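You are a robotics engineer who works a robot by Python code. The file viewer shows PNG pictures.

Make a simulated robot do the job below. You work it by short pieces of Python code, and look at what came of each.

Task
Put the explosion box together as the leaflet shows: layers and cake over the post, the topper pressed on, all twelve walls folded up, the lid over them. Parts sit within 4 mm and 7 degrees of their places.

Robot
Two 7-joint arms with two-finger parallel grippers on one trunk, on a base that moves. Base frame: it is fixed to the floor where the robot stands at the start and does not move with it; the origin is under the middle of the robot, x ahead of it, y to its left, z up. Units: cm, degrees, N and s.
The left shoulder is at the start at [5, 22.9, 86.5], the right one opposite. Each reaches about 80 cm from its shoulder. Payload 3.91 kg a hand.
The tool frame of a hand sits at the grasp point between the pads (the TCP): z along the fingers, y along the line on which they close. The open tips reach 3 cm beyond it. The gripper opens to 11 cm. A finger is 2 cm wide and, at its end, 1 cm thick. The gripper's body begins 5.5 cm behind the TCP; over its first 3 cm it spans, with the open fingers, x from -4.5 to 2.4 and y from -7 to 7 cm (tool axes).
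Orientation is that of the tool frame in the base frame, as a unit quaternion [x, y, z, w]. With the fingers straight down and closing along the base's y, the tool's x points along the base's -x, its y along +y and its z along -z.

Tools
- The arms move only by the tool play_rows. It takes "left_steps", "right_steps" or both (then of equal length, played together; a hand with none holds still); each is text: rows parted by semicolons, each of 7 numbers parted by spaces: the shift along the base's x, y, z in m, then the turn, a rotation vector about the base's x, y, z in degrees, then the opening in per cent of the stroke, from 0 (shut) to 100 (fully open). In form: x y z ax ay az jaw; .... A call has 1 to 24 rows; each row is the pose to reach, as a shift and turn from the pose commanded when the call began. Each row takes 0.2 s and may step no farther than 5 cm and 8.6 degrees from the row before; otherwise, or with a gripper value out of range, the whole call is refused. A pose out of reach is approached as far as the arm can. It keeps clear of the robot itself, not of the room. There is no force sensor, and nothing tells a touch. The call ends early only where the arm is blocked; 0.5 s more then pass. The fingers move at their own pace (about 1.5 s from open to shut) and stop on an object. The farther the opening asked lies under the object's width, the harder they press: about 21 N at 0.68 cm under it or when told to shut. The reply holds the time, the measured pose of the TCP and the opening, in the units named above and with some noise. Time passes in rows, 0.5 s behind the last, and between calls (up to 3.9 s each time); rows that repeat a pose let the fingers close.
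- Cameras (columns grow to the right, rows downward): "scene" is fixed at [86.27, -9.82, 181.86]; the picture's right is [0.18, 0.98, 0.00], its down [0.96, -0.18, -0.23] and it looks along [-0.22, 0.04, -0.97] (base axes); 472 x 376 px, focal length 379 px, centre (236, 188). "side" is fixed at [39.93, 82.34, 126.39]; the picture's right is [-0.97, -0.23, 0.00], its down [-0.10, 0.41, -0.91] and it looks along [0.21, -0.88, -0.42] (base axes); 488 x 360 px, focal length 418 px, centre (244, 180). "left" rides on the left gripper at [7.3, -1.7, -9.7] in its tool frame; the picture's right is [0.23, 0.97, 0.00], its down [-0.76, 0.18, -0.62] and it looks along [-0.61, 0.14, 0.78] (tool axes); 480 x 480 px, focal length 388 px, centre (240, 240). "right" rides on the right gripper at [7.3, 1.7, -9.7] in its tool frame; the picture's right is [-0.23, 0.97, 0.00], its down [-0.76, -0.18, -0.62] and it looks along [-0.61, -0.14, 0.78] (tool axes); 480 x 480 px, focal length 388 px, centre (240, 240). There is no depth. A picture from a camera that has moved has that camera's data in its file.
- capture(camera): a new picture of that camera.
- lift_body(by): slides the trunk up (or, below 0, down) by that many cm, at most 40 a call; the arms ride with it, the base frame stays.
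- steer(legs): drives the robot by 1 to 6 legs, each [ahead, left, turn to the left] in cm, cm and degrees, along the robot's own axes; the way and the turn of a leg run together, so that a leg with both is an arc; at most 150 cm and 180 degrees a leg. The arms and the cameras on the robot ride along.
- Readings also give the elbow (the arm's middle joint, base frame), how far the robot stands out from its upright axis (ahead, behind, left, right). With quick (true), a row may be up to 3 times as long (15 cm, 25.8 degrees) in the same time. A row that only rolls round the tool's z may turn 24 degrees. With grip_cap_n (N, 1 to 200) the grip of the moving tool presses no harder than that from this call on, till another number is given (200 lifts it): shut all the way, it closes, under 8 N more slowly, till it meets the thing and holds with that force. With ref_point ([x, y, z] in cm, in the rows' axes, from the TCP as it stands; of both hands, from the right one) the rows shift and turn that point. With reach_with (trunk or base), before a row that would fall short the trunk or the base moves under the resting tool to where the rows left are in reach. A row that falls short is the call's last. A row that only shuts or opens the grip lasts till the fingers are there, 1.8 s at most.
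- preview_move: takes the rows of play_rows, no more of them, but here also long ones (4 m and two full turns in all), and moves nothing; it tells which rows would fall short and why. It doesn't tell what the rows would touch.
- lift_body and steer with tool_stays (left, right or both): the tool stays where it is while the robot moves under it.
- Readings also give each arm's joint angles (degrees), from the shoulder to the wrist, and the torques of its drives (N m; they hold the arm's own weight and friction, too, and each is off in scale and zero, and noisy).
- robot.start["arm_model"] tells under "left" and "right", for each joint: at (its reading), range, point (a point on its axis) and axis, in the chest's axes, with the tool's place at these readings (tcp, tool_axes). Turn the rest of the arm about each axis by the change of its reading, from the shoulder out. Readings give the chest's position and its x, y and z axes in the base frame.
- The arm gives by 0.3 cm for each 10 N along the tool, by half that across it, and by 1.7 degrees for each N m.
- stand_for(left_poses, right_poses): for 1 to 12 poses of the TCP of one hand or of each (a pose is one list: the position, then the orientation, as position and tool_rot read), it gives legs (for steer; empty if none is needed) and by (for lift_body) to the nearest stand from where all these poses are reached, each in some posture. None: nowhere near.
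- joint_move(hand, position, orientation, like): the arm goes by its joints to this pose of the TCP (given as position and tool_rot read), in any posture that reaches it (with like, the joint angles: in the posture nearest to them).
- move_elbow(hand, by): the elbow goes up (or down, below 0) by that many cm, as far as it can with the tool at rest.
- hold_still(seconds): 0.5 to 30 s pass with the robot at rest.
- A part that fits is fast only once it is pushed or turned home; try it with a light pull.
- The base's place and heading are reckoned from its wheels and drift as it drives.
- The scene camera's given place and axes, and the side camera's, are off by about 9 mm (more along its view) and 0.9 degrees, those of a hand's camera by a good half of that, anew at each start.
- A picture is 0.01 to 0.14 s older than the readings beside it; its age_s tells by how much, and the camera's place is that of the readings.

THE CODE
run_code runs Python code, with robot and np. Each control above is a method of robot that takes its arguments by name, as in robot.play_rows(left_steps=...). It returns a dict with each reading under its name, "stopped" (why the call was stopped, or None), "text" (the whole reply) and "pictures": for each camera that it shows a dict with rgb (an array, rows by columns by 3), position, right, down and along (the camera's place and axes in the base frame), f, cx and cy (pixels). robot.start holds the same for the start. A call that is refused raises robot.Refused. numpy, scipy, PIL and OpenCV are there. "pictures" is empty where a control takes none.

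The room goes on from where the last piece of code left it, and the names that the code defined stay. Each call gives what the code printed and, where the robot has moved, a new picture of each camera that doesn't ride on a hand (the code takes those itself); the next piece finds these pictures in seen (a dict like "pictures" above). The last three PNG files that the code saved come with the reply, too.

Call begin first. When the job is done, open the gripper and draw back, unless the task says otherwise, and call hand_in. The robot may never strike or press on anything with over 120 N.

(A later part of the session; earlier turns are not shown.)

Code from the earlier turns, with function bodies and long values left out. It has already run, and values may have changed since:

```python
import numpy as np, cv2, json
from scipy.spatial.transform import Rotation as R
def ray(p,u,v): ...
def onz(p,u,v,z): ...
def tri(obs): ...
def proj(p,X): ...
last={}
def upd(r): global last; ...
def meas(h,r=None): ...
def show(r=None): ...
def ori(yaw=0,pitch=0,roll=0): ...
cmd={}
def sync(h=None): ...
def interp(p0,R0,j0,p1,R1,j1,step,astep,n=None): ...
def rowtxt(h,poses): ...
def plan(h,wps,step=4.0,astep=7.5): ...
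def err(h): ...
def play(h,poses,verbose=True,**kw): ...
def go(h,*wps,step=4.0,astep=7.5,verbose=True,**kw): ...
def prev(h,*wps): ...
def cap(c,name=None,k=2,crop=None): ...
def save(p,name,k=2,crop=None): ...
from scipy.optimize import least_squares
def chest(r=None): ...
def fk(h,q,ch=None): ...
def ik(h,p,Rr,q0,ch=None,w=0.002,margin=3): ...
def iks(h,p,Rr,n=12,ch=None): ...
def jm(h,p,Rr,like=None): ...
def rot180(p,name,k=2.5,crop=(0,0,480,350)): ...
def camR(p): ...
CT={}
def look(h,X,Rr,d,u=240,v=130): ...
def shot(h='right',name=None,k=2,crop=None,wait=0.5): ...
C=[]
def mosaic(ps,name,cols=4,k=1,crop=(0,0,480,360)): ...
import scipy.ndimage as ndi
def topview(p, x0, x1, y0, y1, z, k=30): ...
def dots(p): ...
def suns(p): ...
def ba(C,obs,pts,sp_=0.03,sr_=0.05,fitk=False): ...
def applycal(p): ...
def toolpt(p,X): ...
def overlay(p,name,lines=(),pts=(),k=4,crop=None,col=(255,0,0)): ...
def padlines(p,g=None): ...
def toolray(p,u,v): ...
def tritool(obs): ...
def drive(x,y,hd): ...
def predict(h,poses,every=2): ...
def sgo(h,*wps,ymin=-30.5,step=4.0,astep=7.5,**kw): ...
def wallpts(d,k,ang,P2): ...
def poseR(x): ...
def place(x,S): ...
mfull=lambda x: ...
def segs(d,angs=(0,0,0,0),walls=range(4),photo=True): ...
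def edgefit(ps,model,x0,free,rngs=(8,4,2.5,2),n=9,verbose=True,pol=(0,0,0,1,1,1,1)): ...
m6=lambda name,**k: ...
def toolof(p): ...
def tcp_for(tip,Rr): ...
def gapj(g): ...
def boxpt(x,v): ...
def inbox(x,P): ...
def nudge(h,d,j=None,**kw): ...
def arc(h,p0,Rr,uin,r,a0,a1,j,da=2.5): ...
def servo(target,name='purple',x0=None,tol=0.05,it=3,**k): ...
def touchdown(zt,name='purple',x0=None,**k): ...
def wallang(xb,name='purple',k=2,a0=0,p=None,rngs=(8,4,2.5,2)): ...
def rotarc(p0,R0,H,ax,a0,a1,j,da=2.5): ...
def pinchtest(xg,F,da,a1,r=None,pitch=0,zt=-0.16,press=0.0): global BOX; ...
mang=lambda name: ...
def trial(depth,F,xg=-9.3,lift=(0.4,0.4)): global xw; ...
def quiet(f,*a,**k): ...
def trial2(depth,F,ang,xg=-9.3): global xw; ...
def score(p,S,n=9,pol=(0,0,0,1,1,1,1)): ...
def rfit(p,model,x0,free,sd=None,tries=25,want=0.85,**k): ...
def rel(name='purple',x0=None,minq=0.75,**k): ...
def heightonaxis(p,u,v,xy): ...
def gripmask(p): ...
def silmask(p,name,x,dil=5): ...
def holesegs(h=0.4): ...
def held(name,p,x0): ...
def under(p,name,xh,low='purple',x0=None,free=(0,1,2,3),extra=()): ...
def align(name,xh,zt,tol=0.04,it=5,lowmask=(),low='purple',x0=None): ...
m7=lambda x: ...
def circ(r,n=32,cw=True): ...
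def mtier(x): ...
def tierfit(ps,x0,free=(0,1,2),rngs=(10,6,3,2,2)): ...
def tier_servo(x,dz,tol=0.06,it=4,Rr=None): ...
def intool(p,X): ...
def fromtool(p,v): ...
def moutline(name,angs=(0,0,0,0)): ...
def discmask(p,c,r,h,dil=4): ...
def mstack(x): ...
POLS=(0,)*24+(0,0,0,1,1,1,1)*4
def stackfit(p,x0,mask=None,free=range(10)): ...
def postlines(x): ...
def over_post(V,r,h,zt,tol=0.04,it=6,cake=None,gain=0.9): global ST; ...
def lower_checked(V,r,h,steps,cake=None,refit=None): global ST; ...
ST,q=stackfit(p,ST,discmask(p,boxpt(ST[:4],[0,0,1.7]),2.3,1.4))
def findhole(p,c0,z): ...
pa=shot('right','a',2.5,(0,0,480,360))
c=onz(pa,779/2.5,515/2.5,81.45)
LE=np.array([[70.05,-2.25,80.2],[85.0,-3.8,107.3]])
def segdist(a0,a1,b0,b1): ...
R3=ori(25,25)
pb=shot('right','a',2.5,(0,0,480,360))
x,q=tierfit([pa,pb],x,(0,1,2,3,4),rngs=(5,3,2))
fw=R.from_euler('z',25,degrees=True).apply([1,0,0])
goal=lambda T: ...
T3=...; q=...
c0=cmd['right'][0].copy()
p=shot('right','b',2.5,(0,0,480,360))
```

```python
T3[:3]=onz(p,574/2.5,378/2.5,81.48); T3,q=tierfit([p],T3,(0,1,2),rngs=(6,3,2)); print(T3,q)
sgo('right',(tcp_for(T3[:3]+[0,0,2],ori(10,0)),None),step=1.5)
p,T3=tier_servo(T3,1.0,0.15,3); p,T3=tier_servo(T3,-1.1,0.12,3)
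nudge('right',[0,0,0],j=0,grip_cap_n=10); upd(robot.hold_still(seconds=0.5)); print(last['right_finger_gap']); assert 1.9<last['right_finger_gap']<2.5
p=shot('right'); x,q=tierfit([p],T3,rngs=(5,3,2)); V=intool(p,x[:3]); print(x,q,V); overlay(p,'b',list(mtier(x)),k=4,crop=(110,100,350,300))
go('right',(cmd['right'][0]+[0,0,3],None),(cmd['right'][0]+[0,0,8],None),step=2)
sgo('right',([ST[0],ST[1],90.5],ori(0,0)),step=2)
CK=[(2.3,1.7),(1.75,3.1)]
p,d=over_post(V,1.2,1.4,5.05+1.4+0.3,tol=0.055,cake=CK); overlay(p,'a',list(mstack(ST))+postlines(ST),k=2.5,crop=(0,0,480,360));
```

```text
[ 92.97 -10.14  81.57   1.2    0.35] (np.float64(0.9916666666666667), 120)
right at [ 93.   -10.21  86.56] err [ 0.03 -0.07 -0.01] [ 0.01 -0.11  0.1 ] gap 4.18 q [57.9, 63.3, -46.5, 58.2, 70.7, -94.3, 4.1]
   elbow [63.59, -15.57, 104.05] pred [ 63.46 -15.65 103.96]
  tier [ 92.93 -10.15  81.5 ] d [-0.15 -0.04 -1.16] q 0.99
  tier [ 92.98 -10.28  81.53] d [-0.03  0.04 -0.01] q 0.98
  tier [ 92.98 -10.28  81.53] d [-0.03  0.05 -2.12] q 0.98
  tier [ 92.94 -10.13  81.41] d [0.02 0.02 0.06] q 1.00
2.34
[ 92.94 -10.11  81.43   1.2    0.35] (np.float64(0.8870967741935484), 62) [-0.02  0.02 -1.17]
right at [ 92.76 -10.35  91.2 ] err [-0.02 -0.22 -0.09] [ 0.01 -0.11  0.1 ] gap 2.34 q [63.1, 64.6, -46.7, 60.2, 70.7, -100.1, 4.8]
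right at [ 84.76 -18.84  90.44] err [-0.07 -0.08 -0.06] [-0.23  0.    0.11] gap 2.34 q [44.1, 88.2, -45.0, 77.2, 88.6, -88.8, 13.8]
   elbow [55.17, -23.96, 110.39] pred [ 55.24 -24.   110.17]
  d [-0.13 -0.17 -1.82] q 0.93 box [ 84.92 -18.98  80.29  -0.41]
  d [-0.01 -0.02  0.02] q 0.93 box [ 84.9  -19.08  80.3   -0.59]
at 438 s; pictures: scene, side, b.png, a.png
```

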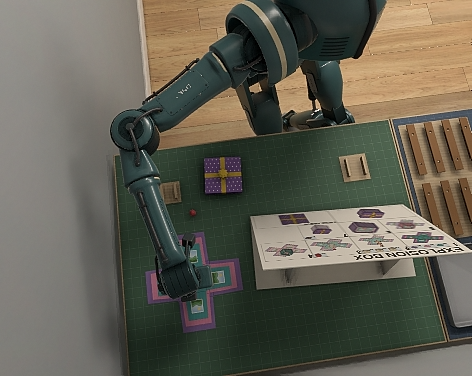

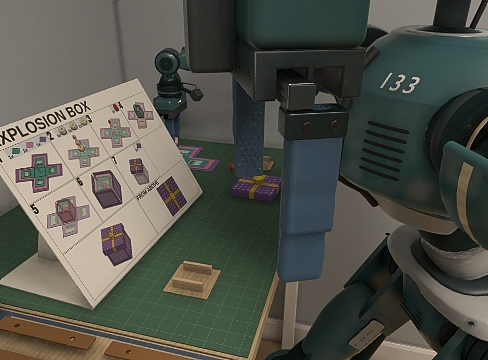

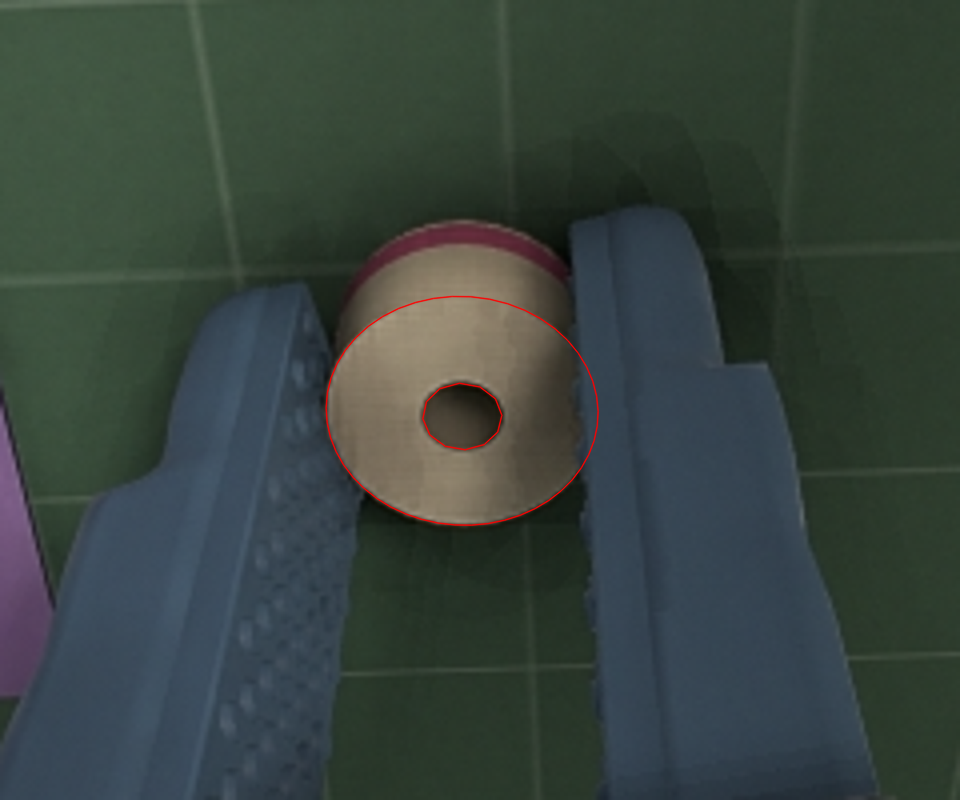

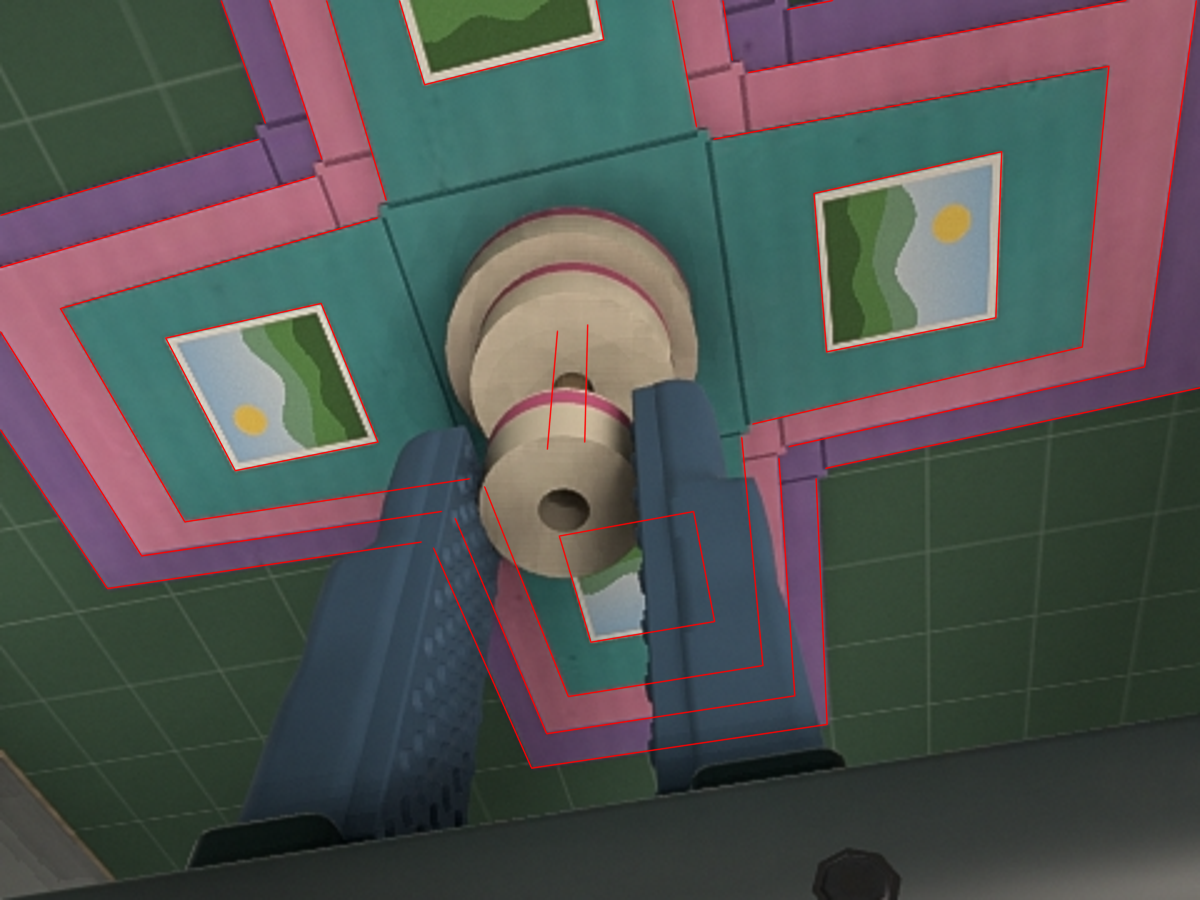

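```python
p,t=lower_checked(V,1.2,1.4,[0.4,0.3,0.3],cake=CK)
assert t[2]<5.95
p,t=lower_checked(V,1.2,1.4,[0.7],cake=CK); p,t=lower_checked(V,1.2,1.4,[t[2]-4.55],cake=CK); save(p,'a',2,(0,0,480,360))
assert t[2]<4.75
nudge('right',[0,0,0],j=gapj(4),grip_cap_n=200); nudge('right',[0,0,4]); sgo('right',([80,-19,88],ori(0,20),gapj(7)))
p=shot('right','b',2.5,(0,0,480,360))
```

```text
top in box [-0.   -0.    6.37] cmd z 88.28 q 0.92  [6.14, 9.91, 5.94, -0.33] [ 84.9  -19.09]
  top in box [-0.   -0.    6.07] cmd z 87.98 q 0.93  [6.36, 10.39, 5.91, -0.45] [ 84.95 -18.89]
  top in box [0.   0.01 5.72] cmd z 87.68 q 0.90  [6.55, 10.62, 5.81, -0.26] [ 84.96 -18.9 ]
  top in box [0.03 0.   5.06] cmd z 86.98 q 0.89  [6.65, 10.01, 6.02, -0.26] [ 84.96 -19.  ]
  top in box [0.05 0.02 4.54] cmd z 86.47 q 0.88  [6.41, 10.79, 5.94, -0.26] [ 84.94 -19.07]
right at [ 80.03 -19.    88.03] err [0.03 0.   0.03] [-0.25 -0.15  0.07] gap 7.0 q [40.6, 111.0, -66.0, 104.1, 91.3, -45.4, 25.4]
   elbow [47.26, -26.24, 118.48] pred [ 47.08 -26.49 118.07]
at 448 s; pictures: scene, side, a.png, b.png
```

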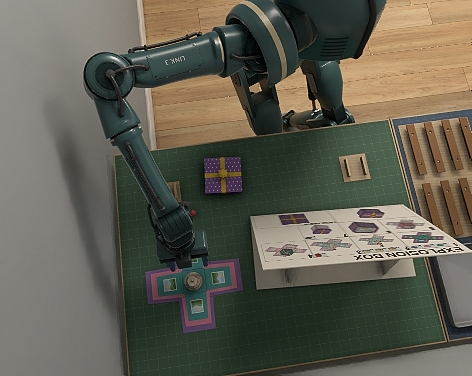

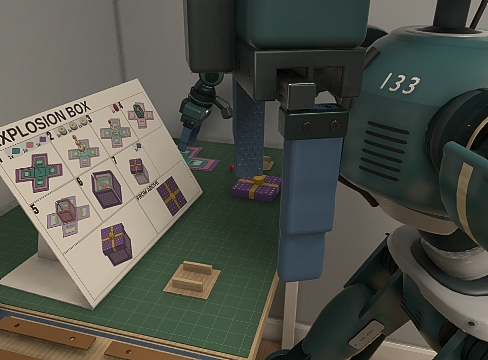

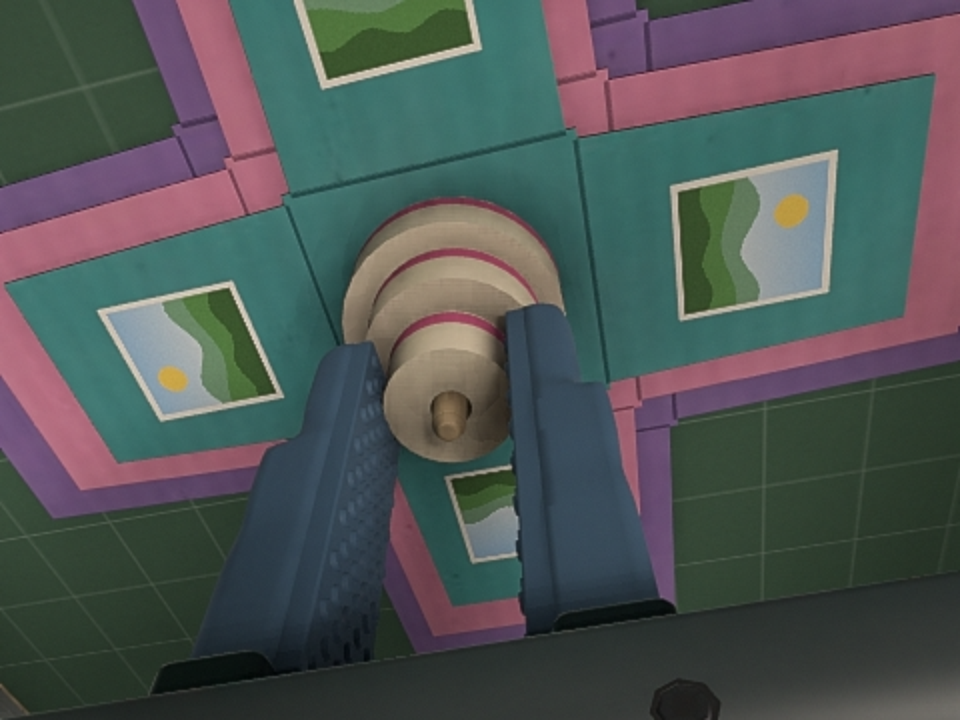

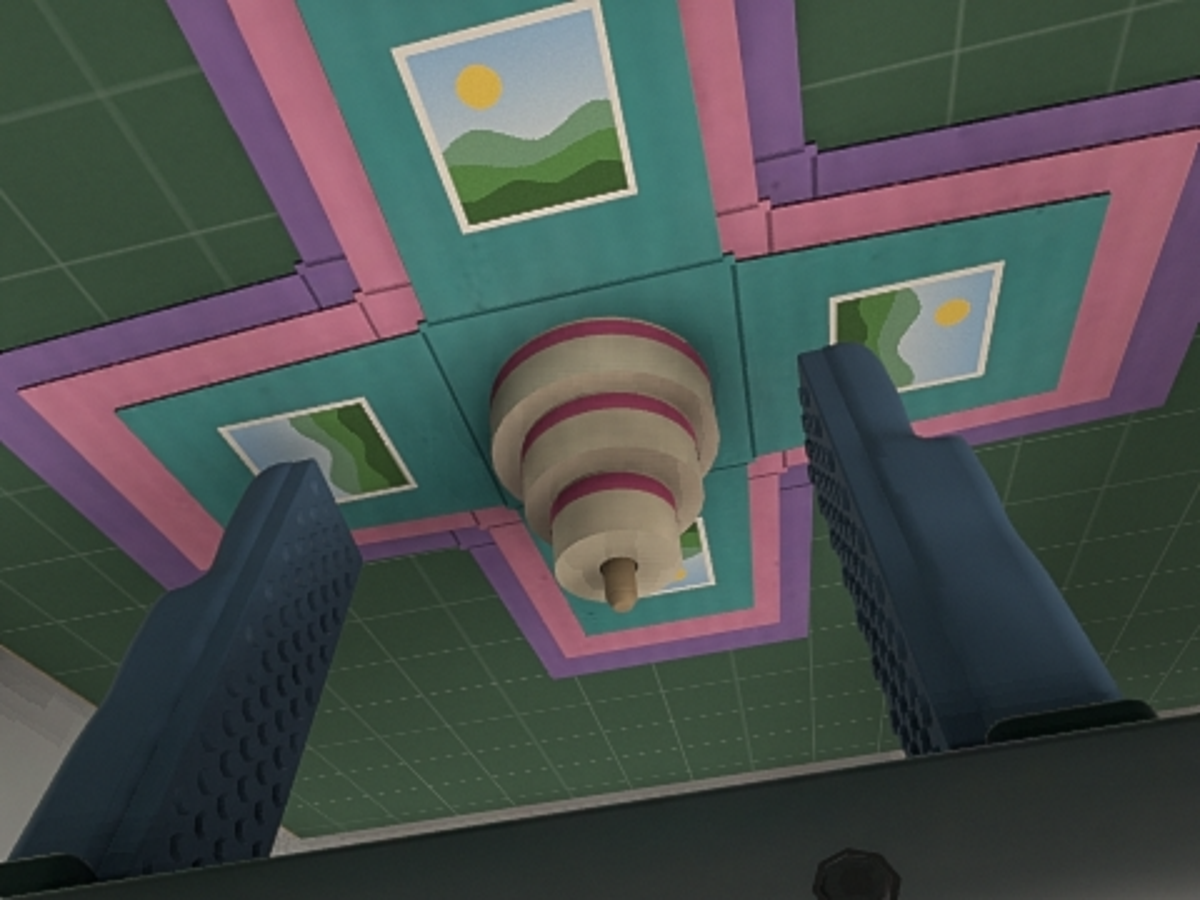

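```python
nudge('right',[0,0,5]); sgo('right',([79,-18.5,92],ori(0,0),gapj(7)))
drive(11.5,21.5,25.4)
sgo('right',([64,-17.8,86],ori(0,15),gapj(7)),step=2)
pa=shot('right','a',2.5,(0,0,480,360))
sgo('right',([66.5,-17.8,87.5],ori(0,0),gapj(4)),step=2)
pb=shot('right','b',2.5,(0,0,480,360))
```

```text
right at [ 79.09 -18.57  91.99] err [ 0.09 -0.07 -0.01] [ 0.11 -0.    0.11] gap 7.0 q [37.5, 103.5, -48.9, 92.8, 100.6, -79.0, 17.7]
   elbow [50.63, -25.84, 116.26] pred [ 50.28 -25.89 115.97]
base [11.94, 21.41, 25.4] dt 1.5 R [65.89, -18.19, 91.98] elbow [37.39, -25.48, 116.34] L [29.69, 61.1, 116.17] [37.7, 29.5, 56.0, 65.3]
right at [ 64.09 -17.86  86.12] err [ 0.09 -0.06  0.12] [ 0.    0.05 -0.  ] gap 7.0 q [36.9, 111.8, -66.2, 106.9, 92.8, -46.0, 26.5]
   elbow [34.13, -25.78, 119.17] pred [ 34.13 -25.92 119.02]
right at [ 66.67 -17.85  87.51] err [ 0.17 -0.05  0.01] [-0.23 -0.11  0.11] gap 4.04 q [36.0, 99.4, -52.1, 90.9, 97.6, -74.3, 18.6]
   elbow [38.69, -25.19, 114.69] pred [ 38.41 -25.38 114.08]
at 455 s; pictures: scene, side, a.png, b.png
```

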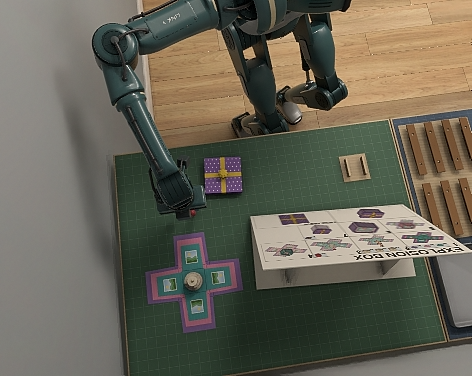

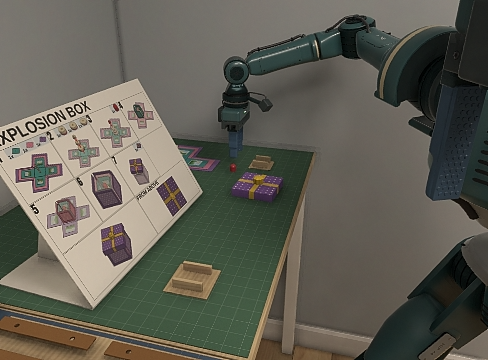

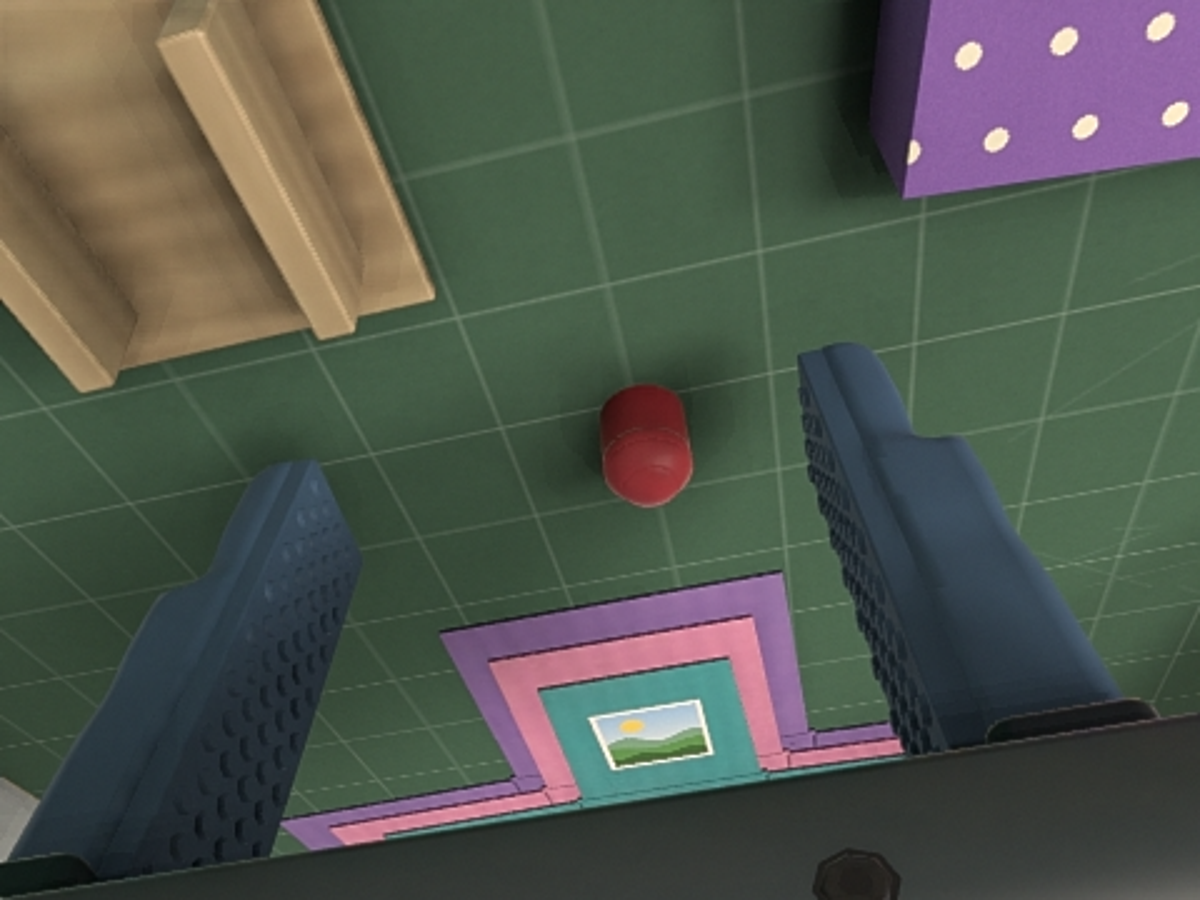

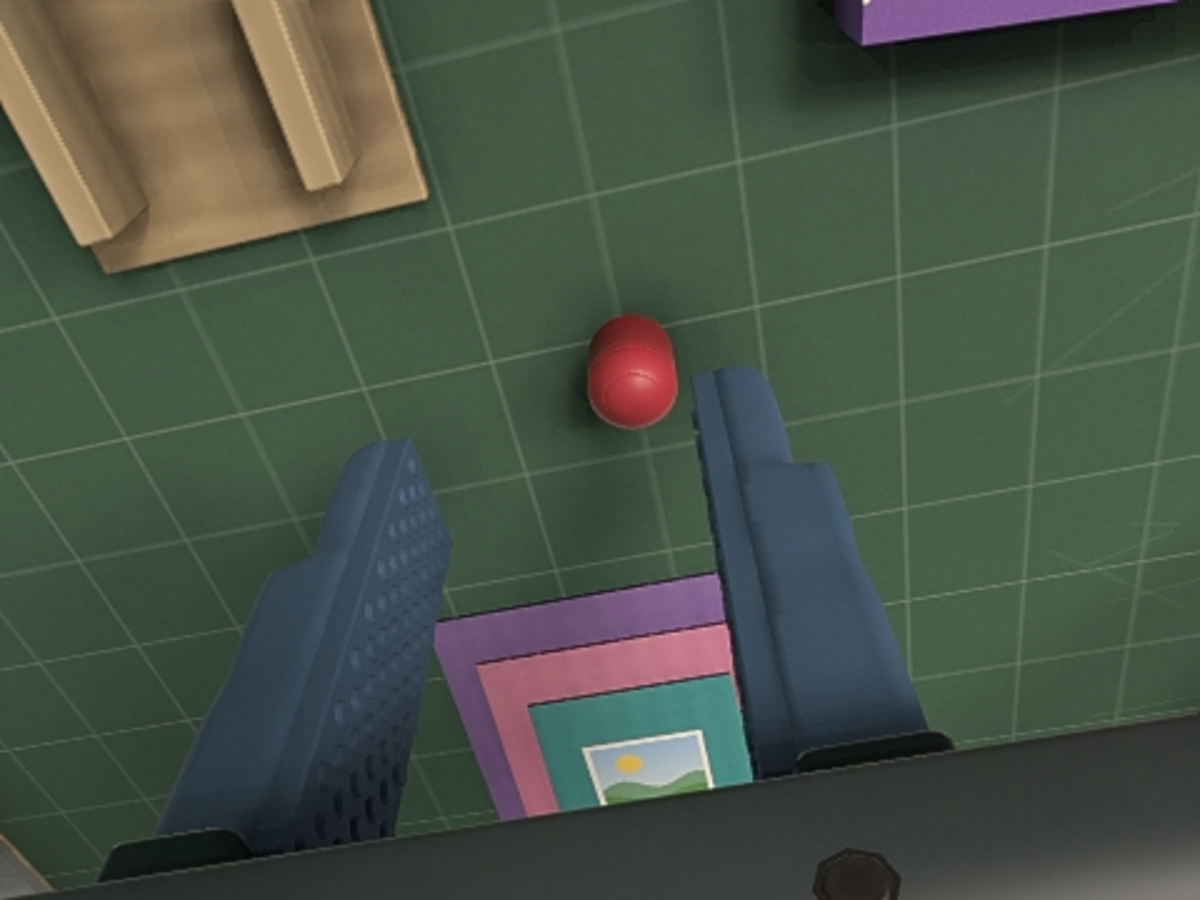

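```python
def toppts(x):  # x,y,zbottom,r,h1,hd
    t=np.linspace(0,2*np.pi,72,endpoint=False); c=np.c_[np.cos(t),np.sin(t),0*t]; L=[c*x[3],c*x[3]+[0,0,x[4]]]
    for a in np.radians(np.arange(8,90,8)): L.append(c*x[3]*np.cos(a)+[0,0,x[4]+x[5]*np.sin(a)])
    return np.concatenate(L)+x[:3]
def redcontour(p,c0,usemask=True):
    im=p['rgb'].astype(np.float32); f=(im[...,0]-im[...,1])/(im[...,0]+im[...,1]+10)
    k=4; F=cv2.resize(cv2.GaussianBlur(im,(0,0),0.4),None,fx=k,fy=k,interpolation=cv2.INTER_CUBIC); f=(F[...,0]-F[...,1])/(F[...,0]+F[...,1]+10)
    m=(f>THR).astype(np.uint8); lab,n=ndi.label(m); uv=(proj(p,c0)*k).astype(int); m=ndi.binary_fill_holes(lab==lab[uv[1],uv[0]]).astype(np.uint8)
    cs=max(cv2.findContours(m,cv2.RETR_EXTERNAL,cv2.CHAIN_APPROX_NONE)[0],key=len)[::4,0].astype(float); cs=(cs+.5)/k
    if usemask: g=gripmask(p); cs=cs[g[cs[:,1].astype(int),cs[:,0].astype(int)]>0]
    return cs
THR=0.15
def hulld(p,x,cs):
    uv=proj(p,toppts(x)); from scipy.spatial import ConvexHull
    E=ConvexHull(uv).equations; return (cs@E[:,:2].T+E[:,2]).max(1)
def topfit(ps,x0,free):
    x=np.array(x0,float); free=list(free); CS=[redcontour(p,x[:3]+[0,0,0.9]) for p in ps]
    def f(y):
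        xx=x.copy(); xx[free]=y; return np.concatenate([hulld(p,xx,c) for p,c in zip(ps,CS)])
    o=least_squares(f,x[free],loss='soft_l1',f_scale=0.4,diff_step=None,x_scale=0.1); x[free]=o.x; return x,float(np.median(np.abs(o.fun)))
for q_ in (pa,pb):
    xs,q=rfit(q_,mstack,ST,[0,1,2,3],sd=[.3,.3,.1,.5]+[0]*6,pol=POLS,want=0.6); print(xs[:4],q)
    c=onz(q_,*( (647/2.5,450/2.5) if q_ is pa else (632/2.5,375/2.5)),81.2)
    print(topfit([q_],np.r_[c[:2],xs[2]-0.16,0.85,1.2,0.7],(0,1,3,4,5)))
TP,e=topfit([pa,pb],np.r_[c[:2],80.08,0.85,1.2,0.7],(0,1,3,4,5)); print(TP,e)
overlay(pa,'a',[toppts(TP)[:72],toppts(TP)[72:144],toppts(TP)[72*7:72*8]],k=10,crop=(220,140,300,215));
```

```text
[ 85.02 -18.74  80.4   -0.42] 0.9147286821705426
(array([ 67.35, -16.8 ,  80.24,   0.8 ,   1.25,   0.66]), 0.15812331206181796)
[ 84.91 -18.66  80.08  -0.38] 0.8392857142857143
(array([ 67.18, -16.72,  79.92,   0.8 ,   1.35,   0.1 ]), 0.10975718974999893)
[ 67.07 -16.75  80.08   0.75   1.4    1.05] 0.8642565802155566
at 455 s; pictures: a.png
```

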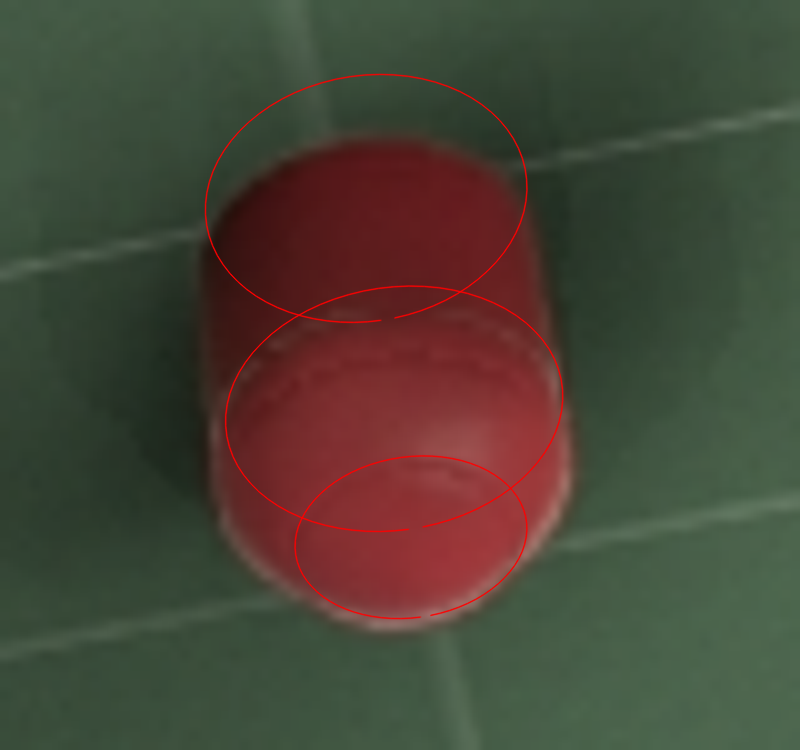

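```python
TP=np.r_[67.2,-16.75,80.08,0.8,1.25,0.66]
def topmeas(p):
    xs,q=rfit(p,mstack,ST,[0,1,2,3],sd=[.3,.3,.1,.5]+[0]*6,pol=POLS,want=0.6)
    x1,e1=topfit([p],np.r_[TP[:2],xs[2]-0.16,TP[3:]],(0,1)); x2,e2=topfit([p],x1,(0,1,2))
    print('  stack',xs[:4],'q %.2f'%q,'| anchored',intool(p,x1[:3]),'%.2f'%e1,'| by size',intool(p,x2[:3]),'%.2f'%e2); return x1,x2
go('right',(tcp_for([67.2,-16.75,82.6],ori(0,0)),None,gapj(3.6)),step=1)
p=shot('right'); x1,x2=topmeas(p); d=(x1[:3]+x2[:3])/2+[0,0,1.2]-toolof(p)[0]; go('right',(cmd['right'][0]+d,None),step=1,verbose=False)
p=shot('right'); x1,x2=topmeas(p); d=(x1[:3]+x2[:3])/2+[0,0,0.35]-toolof(p)[0]; go('right',(cmd['right'][0]+d,None),step=1,verbose=False)
p=shot('right'); x1,x2=topmeas(p); pg=p
overlay(p,'a',[toppts(x2)[:72],toppts(x2)[72:144],toppts(x2)[72*7:72*8]],k=5,crop=(130,120,330,330));
```

```text
right at [ 67.17 -16.89  85.68] err [-0.03 -0.14  0.08] [-0.23 -0.11  0.  ] gap 3.6 q [35.1, 96.5, -52.2, 90.3, 95.3, -73.2, 20.4]
  stack [ 85.61 -18.97  79.53  -0.41] q 0.61 | anchored [-0.33 -0.07  3.44] 0.84 | by size [-0.04  0.01  2.81] 0.13
  stack [ 85.04 -18.46  80.15  -0.43] q 0.47 | anchored [0.24 0.01 0.96] 0.18 | by size [ 0.2  -0.    1.03] 0.11
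  stack [ 85.09 -18.83  80.12  -0.42] q 0.47 | anchored [-0.01  0.09  0.35] 0.18 | by size [-0.03  0.09  0.38] 0.17
at 459 s; pictures: scene, side, a.png
```

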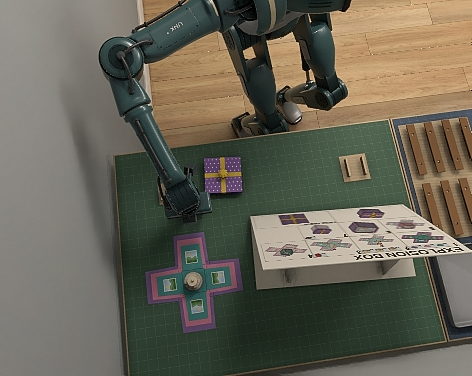

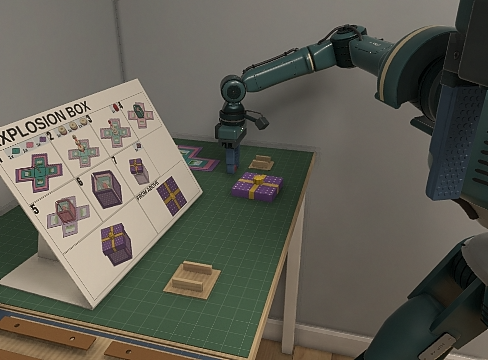

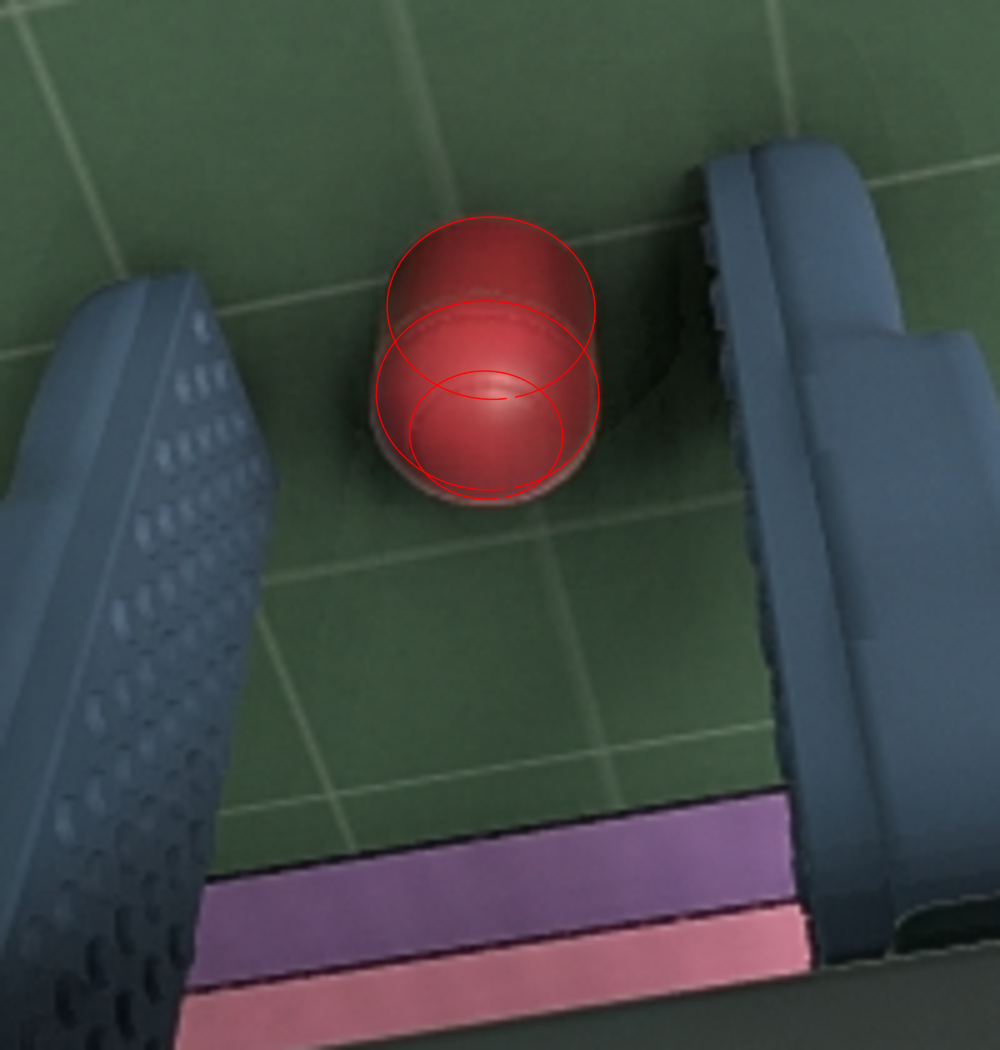

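```python
nudge('right',[0,0.06,0]); nudge('right',[0,0,0],j=0,grip_cap_n=18); upd(robot.hold_still(seconds=0.5)); print(last['right_finger_gap'])
p=shot('right'); x,e=topfit([p],x2,(0,1)); print(intool(p,x[:3]),e); pg2=p
VT=intool(p,x[:3]); 
go('right',(cmd['right'][0]+[0,0,3],None),(cmd['right'][0]+[0,0,9],None),step=2)
p=shot('right'); mosaic([pg,pg2,p],'b',3,4,(170,150,290,250))
drive(24,21.5,25.4)
sgo('right',([ST[0],ST[1],90.5],ori(0,0)),step=2)
CK=[(2.3,1.7),(1.75,3.1),(1.2,4.5)]
VT[1]=0.02; VTtop=VT-[0,0,1.9]
p,d=over_post(VTtop,0.9,1.9,5.1+1.9+0.35,tol=0.04,cake=CK); overlay(p,'a',list(mstack(ST))+postlines(ST)+[fromtool(p,circ(0.8)[:,0]+VT)],k=2.5,crop=(0,0,480,360));
```

```text
1.46
[ 0.07 -0.04  0.18] 0.3461834339429686
right at [ 67.16 -16.85  92.11] err [-0.   -0.12  0.08] [-0.23 -0.11  0.11] gap 1.46 q [38.2, 99.2, -45.5, 91.4, 97.0, -83.0, 20.2]
base [24.69, 21.35, 25.5] dt 1.5 R [79.79, -16.99, 92.15] elbow [51.15, -25.51, 114.64] L [42.01, 60.94, 116.08] [38.2, 29.5, 55.9, 64.5]
right at [ 84.84 -19.14  90.55] err [-0.1  -0.07  0.05] [-0.23 -0.11  0.23] gap 1.46 q [40.5, 86.5, -39.6, 74.6, 87.1, -90.2, 12.3]
   elbow [55.14, -23.54, 109.36] pred [ 55.21 -23.53 109.47]
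  d [ 0.19  0.28 -1.75] q 0.92 box [ 85.21 -18.71  80.33  -0.31]
  d [-0.04 -0.1  -0.  ] q 0.91 box [ 85.07 -18.8   80.18  -0.41]
  d [ 0.09  0.04 -0.01] q 0.92 box [ 85.1  -18.7   80.28  -0.29]
  d [-0.02  0.03  0.09] q 0.90 box [ 85.07 -18.84  80.16  -0.21]
at 471 s; pictures: scene, side, b.png, a.png
```

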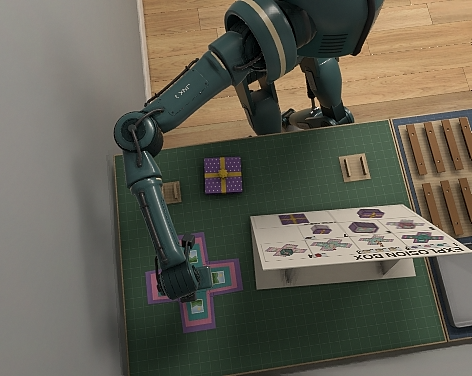

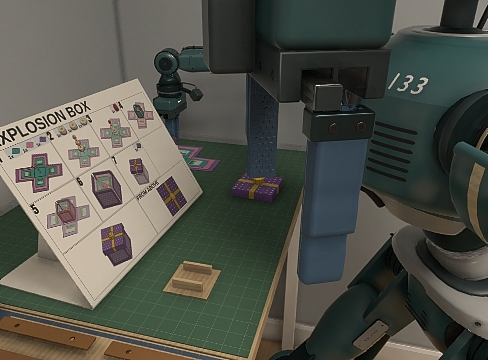

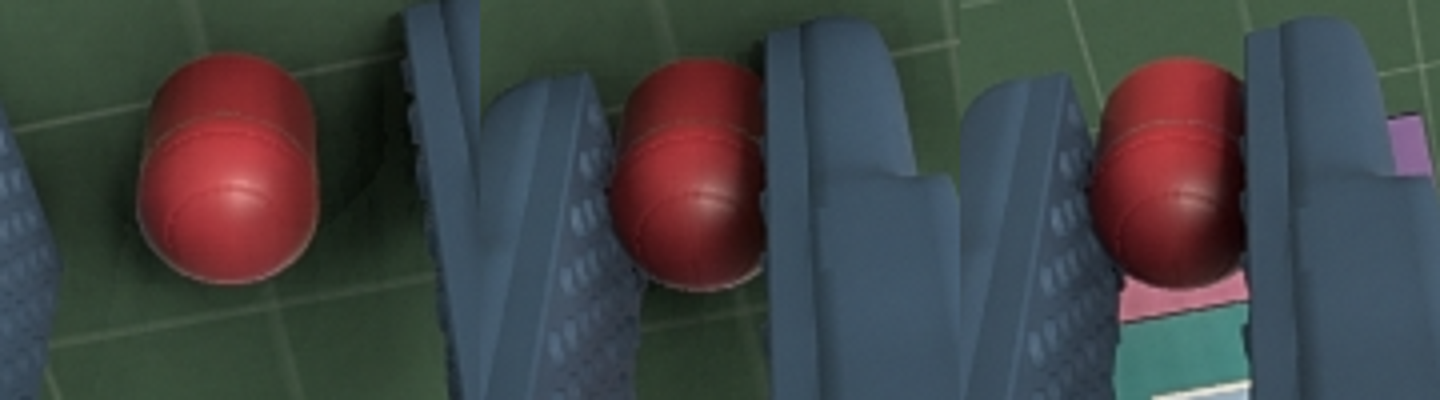

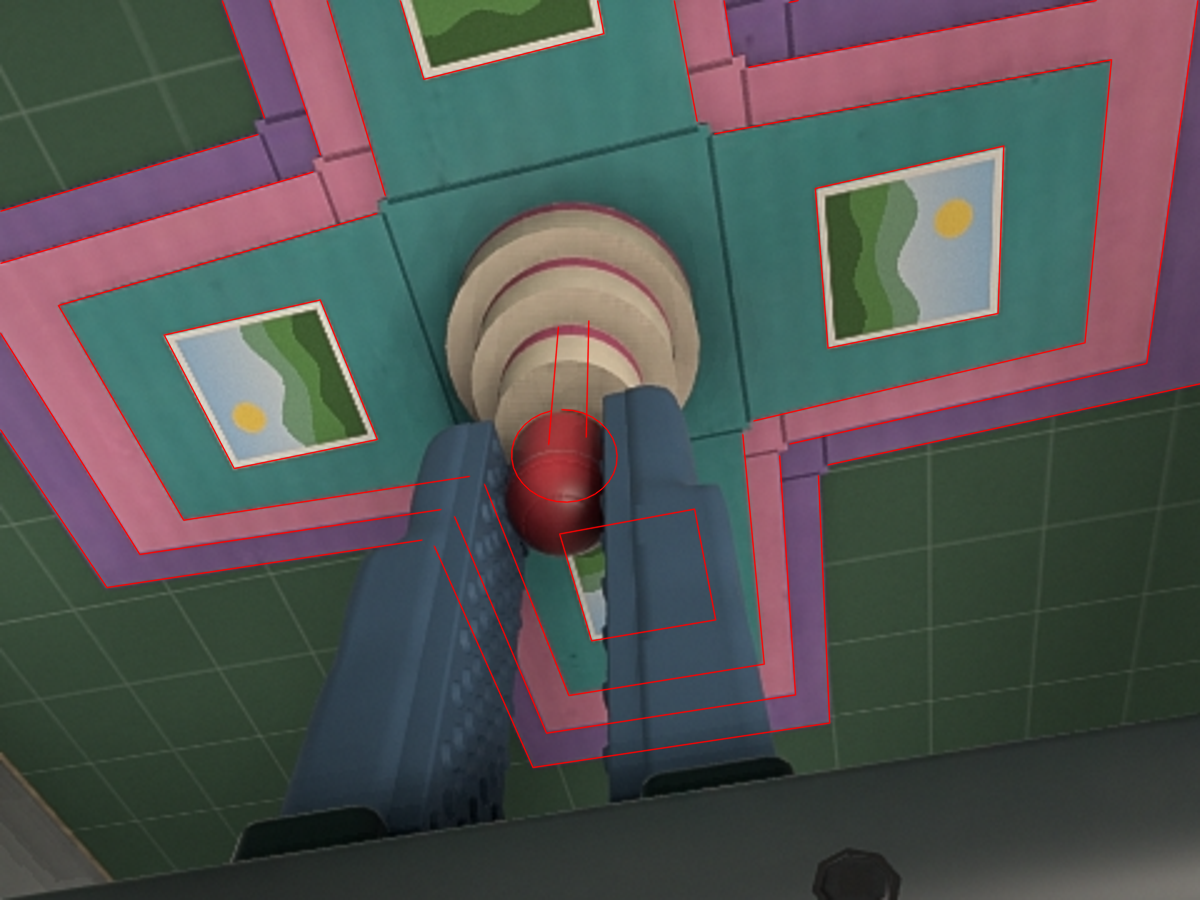

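```python
VT=np.array([-0.02,0.0,0.34]); VTtop=VT-[0,0,1.9]
p,d=over_post(VTtop,0.9,1.9,5.1+1.9+0.2,tol=0.04,cake=CK)
L=[p]
for i in range(6):
    p,t=lower_checked(VTtop,0.9,1.9,[0.15],cake=CK); L.append(p); print('     bottom at %.2f'%(t[2]-1.9))
mosaic(L,'a',4,3,(170,110,290,250))
```

```text
d [-0.11  0.06  0.1 ] q 0.90 box [ 85.07 -18.84  80.16  -0.21]
  d [-0.01 -0.03  0.  ] q 0.90 box [ 85.16 -18.74  80.27  -0.37]
  top in box [0.02 0.06 7.09] cmd z 88.69 q 0.93  [6.54, 10.86, 6.0, -0.14] [ 85.18 -18.94]
     bottom at 5.19
  top in box [0.02 0.04 6.89] cmd z 88.54 q 0.90  [6.37, 10.74, 5.82, 0.13] [ 85.08 -18.82]
     bottom at 4.99
  top in box [0.03 0.01 6.82] cmd z 88.39 q 0.92  [6.04, 10.05, 5.46, 0.07] [ 85.13 -18.79]
     bottom at 4.92
  top in box [0.08 0.03 6.61] cmd z 88.24 q 0.90  [6.66, 10.81, 5.84, -0.17] [ 85.01 -18.74]
     bottom at 4.71
  top in box [0.07 0.   6.47] cmd z 88.09 q 0.90  [6.7, 10.48, 5.76, -0.04] [ 85.07 -18.79]
     bottom at 4.57
  top in box [0.08 0.04 6.32] cmd z 87.94 q 0.91  [6.5, 10.67, 5.74, -0.03] [ 85.17 -18.88]
     bottom at 4.42
at 478 s; pictures: scene, side, a.png
```

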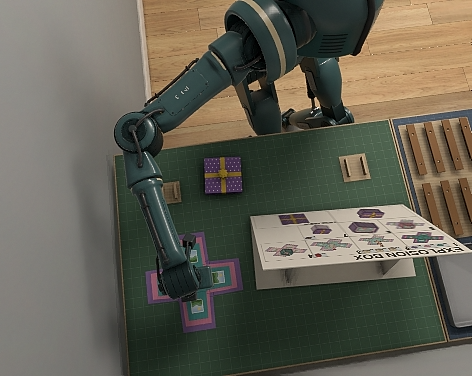

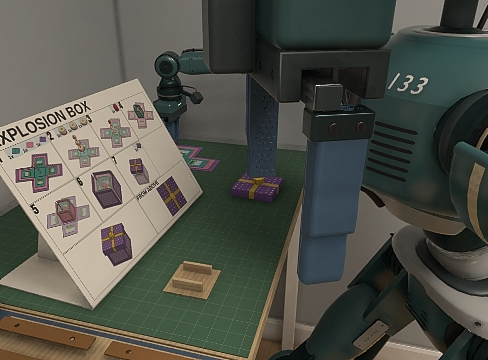

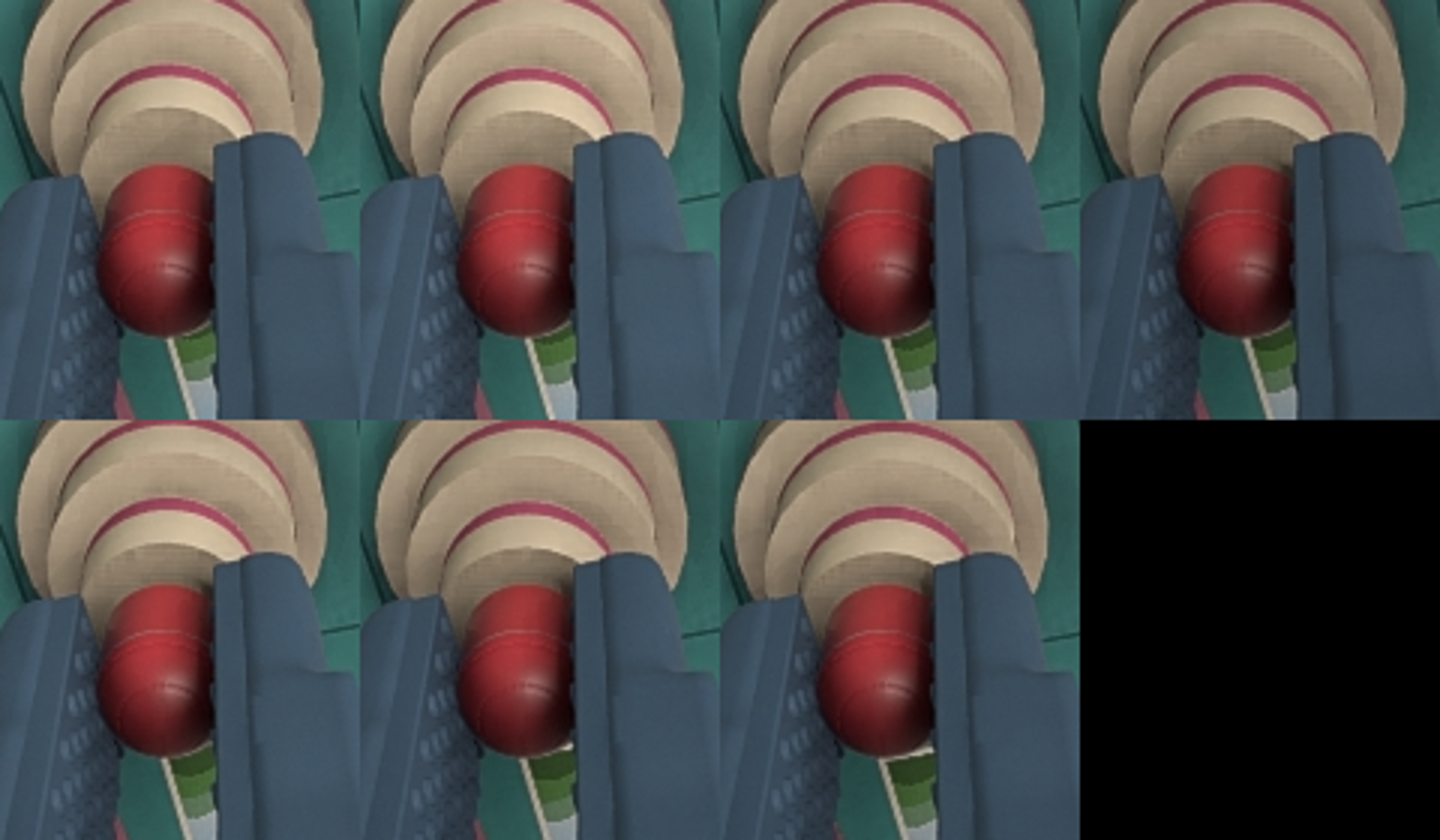

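```python
L=[]
for i in range(4):
    p,t=lower_checked(VTtop,0.9,1.9,[0.14],cake=CK); L.append(p); print('     bottom at %.2f'%(t[2]-1.9),last['right_joint torques'])
upd(robot.hold_still(seconds=1.0))
mosaic(L,'a',4,3,(170,110,290,250))
```

```text
top in box [ 0.11 -0.02  6.19] cmd z 87.80 q 0.89  [6.7, 10.47, 5.98, 0.11] [ 84.99 -18.79]
     bottom at 4.29 [6.7, 10.47, 5.98, 0.11, -0.04, -0.08, 0.14]
  top in box [ 0.1  -0.    6.13] cmd z 87.66 q 0.90  [5.9, 9.78, 4.97, -0.22] [ 85.03 -18.78]
     bottom at 4.23 [5.9, 9.78, 4.97, -0.22, -0.03, -0.15, 0.06]
  top in box [ 0.1  -0.    6.13] cmd z 87.52 q 0.90  [5.2, 9.32, 4.52, -0.17] [ 85.03 -18.78]
     bottom at 4.23 [5.2, 9.32, 4.52, -0.17, 0.04, -0.09, 0.07]
  top in box [ 0.1  -0.    6.12] cmd z 87.38 q 0.93  [4.19, 8.62, 3.61, -0.12] [ 85.02 -18.77]
     bottom at 4.22 [4.19, 8.62, 3.61, -0.12, 0.03, -0.01, 0.07]
at 483 s; pictures: scene, side, a.png
```

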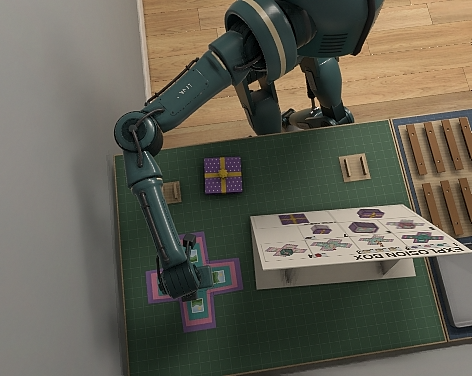

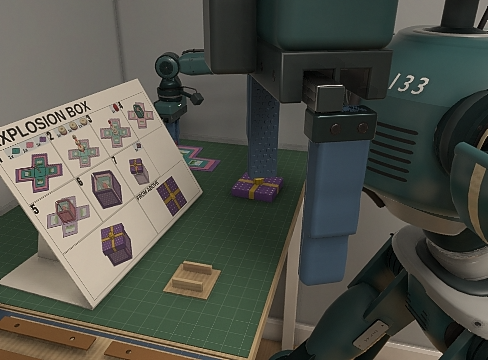

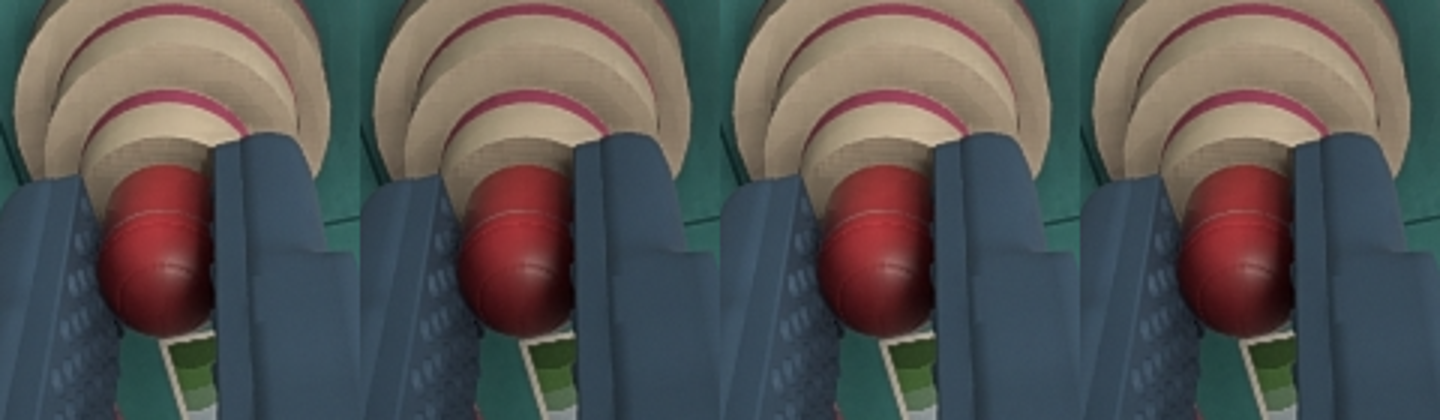

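```python
L=[]
for i in range(2):
    p,t=lower_checked(VTtop,0.9,1.9,[0.2],cake=CK); L.append(p); print('     bottom at %.2f'%(t[2]-1.9),last['right_joint torques'])
upd(robot.hold_still(seconds=1.0))
c=cmd['right'][0].copy(); go('right',([c[0],c[1],87.75],None),step=0.3,verbose=False); p=shot('right'); L.append(p)
go('right',([c[0],c[1],88.6],None),step=0.2); p=shot('right'); L.append(p)
mosaic(L[2:],'a',2,1.6)
```

```text
top in box [ 0.1  -0.02  6.1 ] cmd z 87.18 q 0.91  [3.28, 9.01, 3.06, -0.61] [ 85.13 -18.74]
     bottom at 4.20 [3.28, 9.01, 3.06, -0.61, -0.33, -0.12, 0.04]
  top in box [ 0.11 -0.02  6.  ] cmd z 86.98 q 0.90  [2.95, 8.15, 2.39, -0.78] [ 85.02 -18.59]
     bottom at 4.10 [2.95, 8.15, 2.39, -0.78, -0.37, -0.12, 0.04]
right at [ 84.96 -18.9   88.54] err [-0.1  -0.08 -0.06] [0.11 0.11 0.23] gap 1.46 q [38.5, 85.6, -40.3, 74.1, 87.3, -87.6, 12.4]
at 490 s; pictures: scene, side, a.png
```

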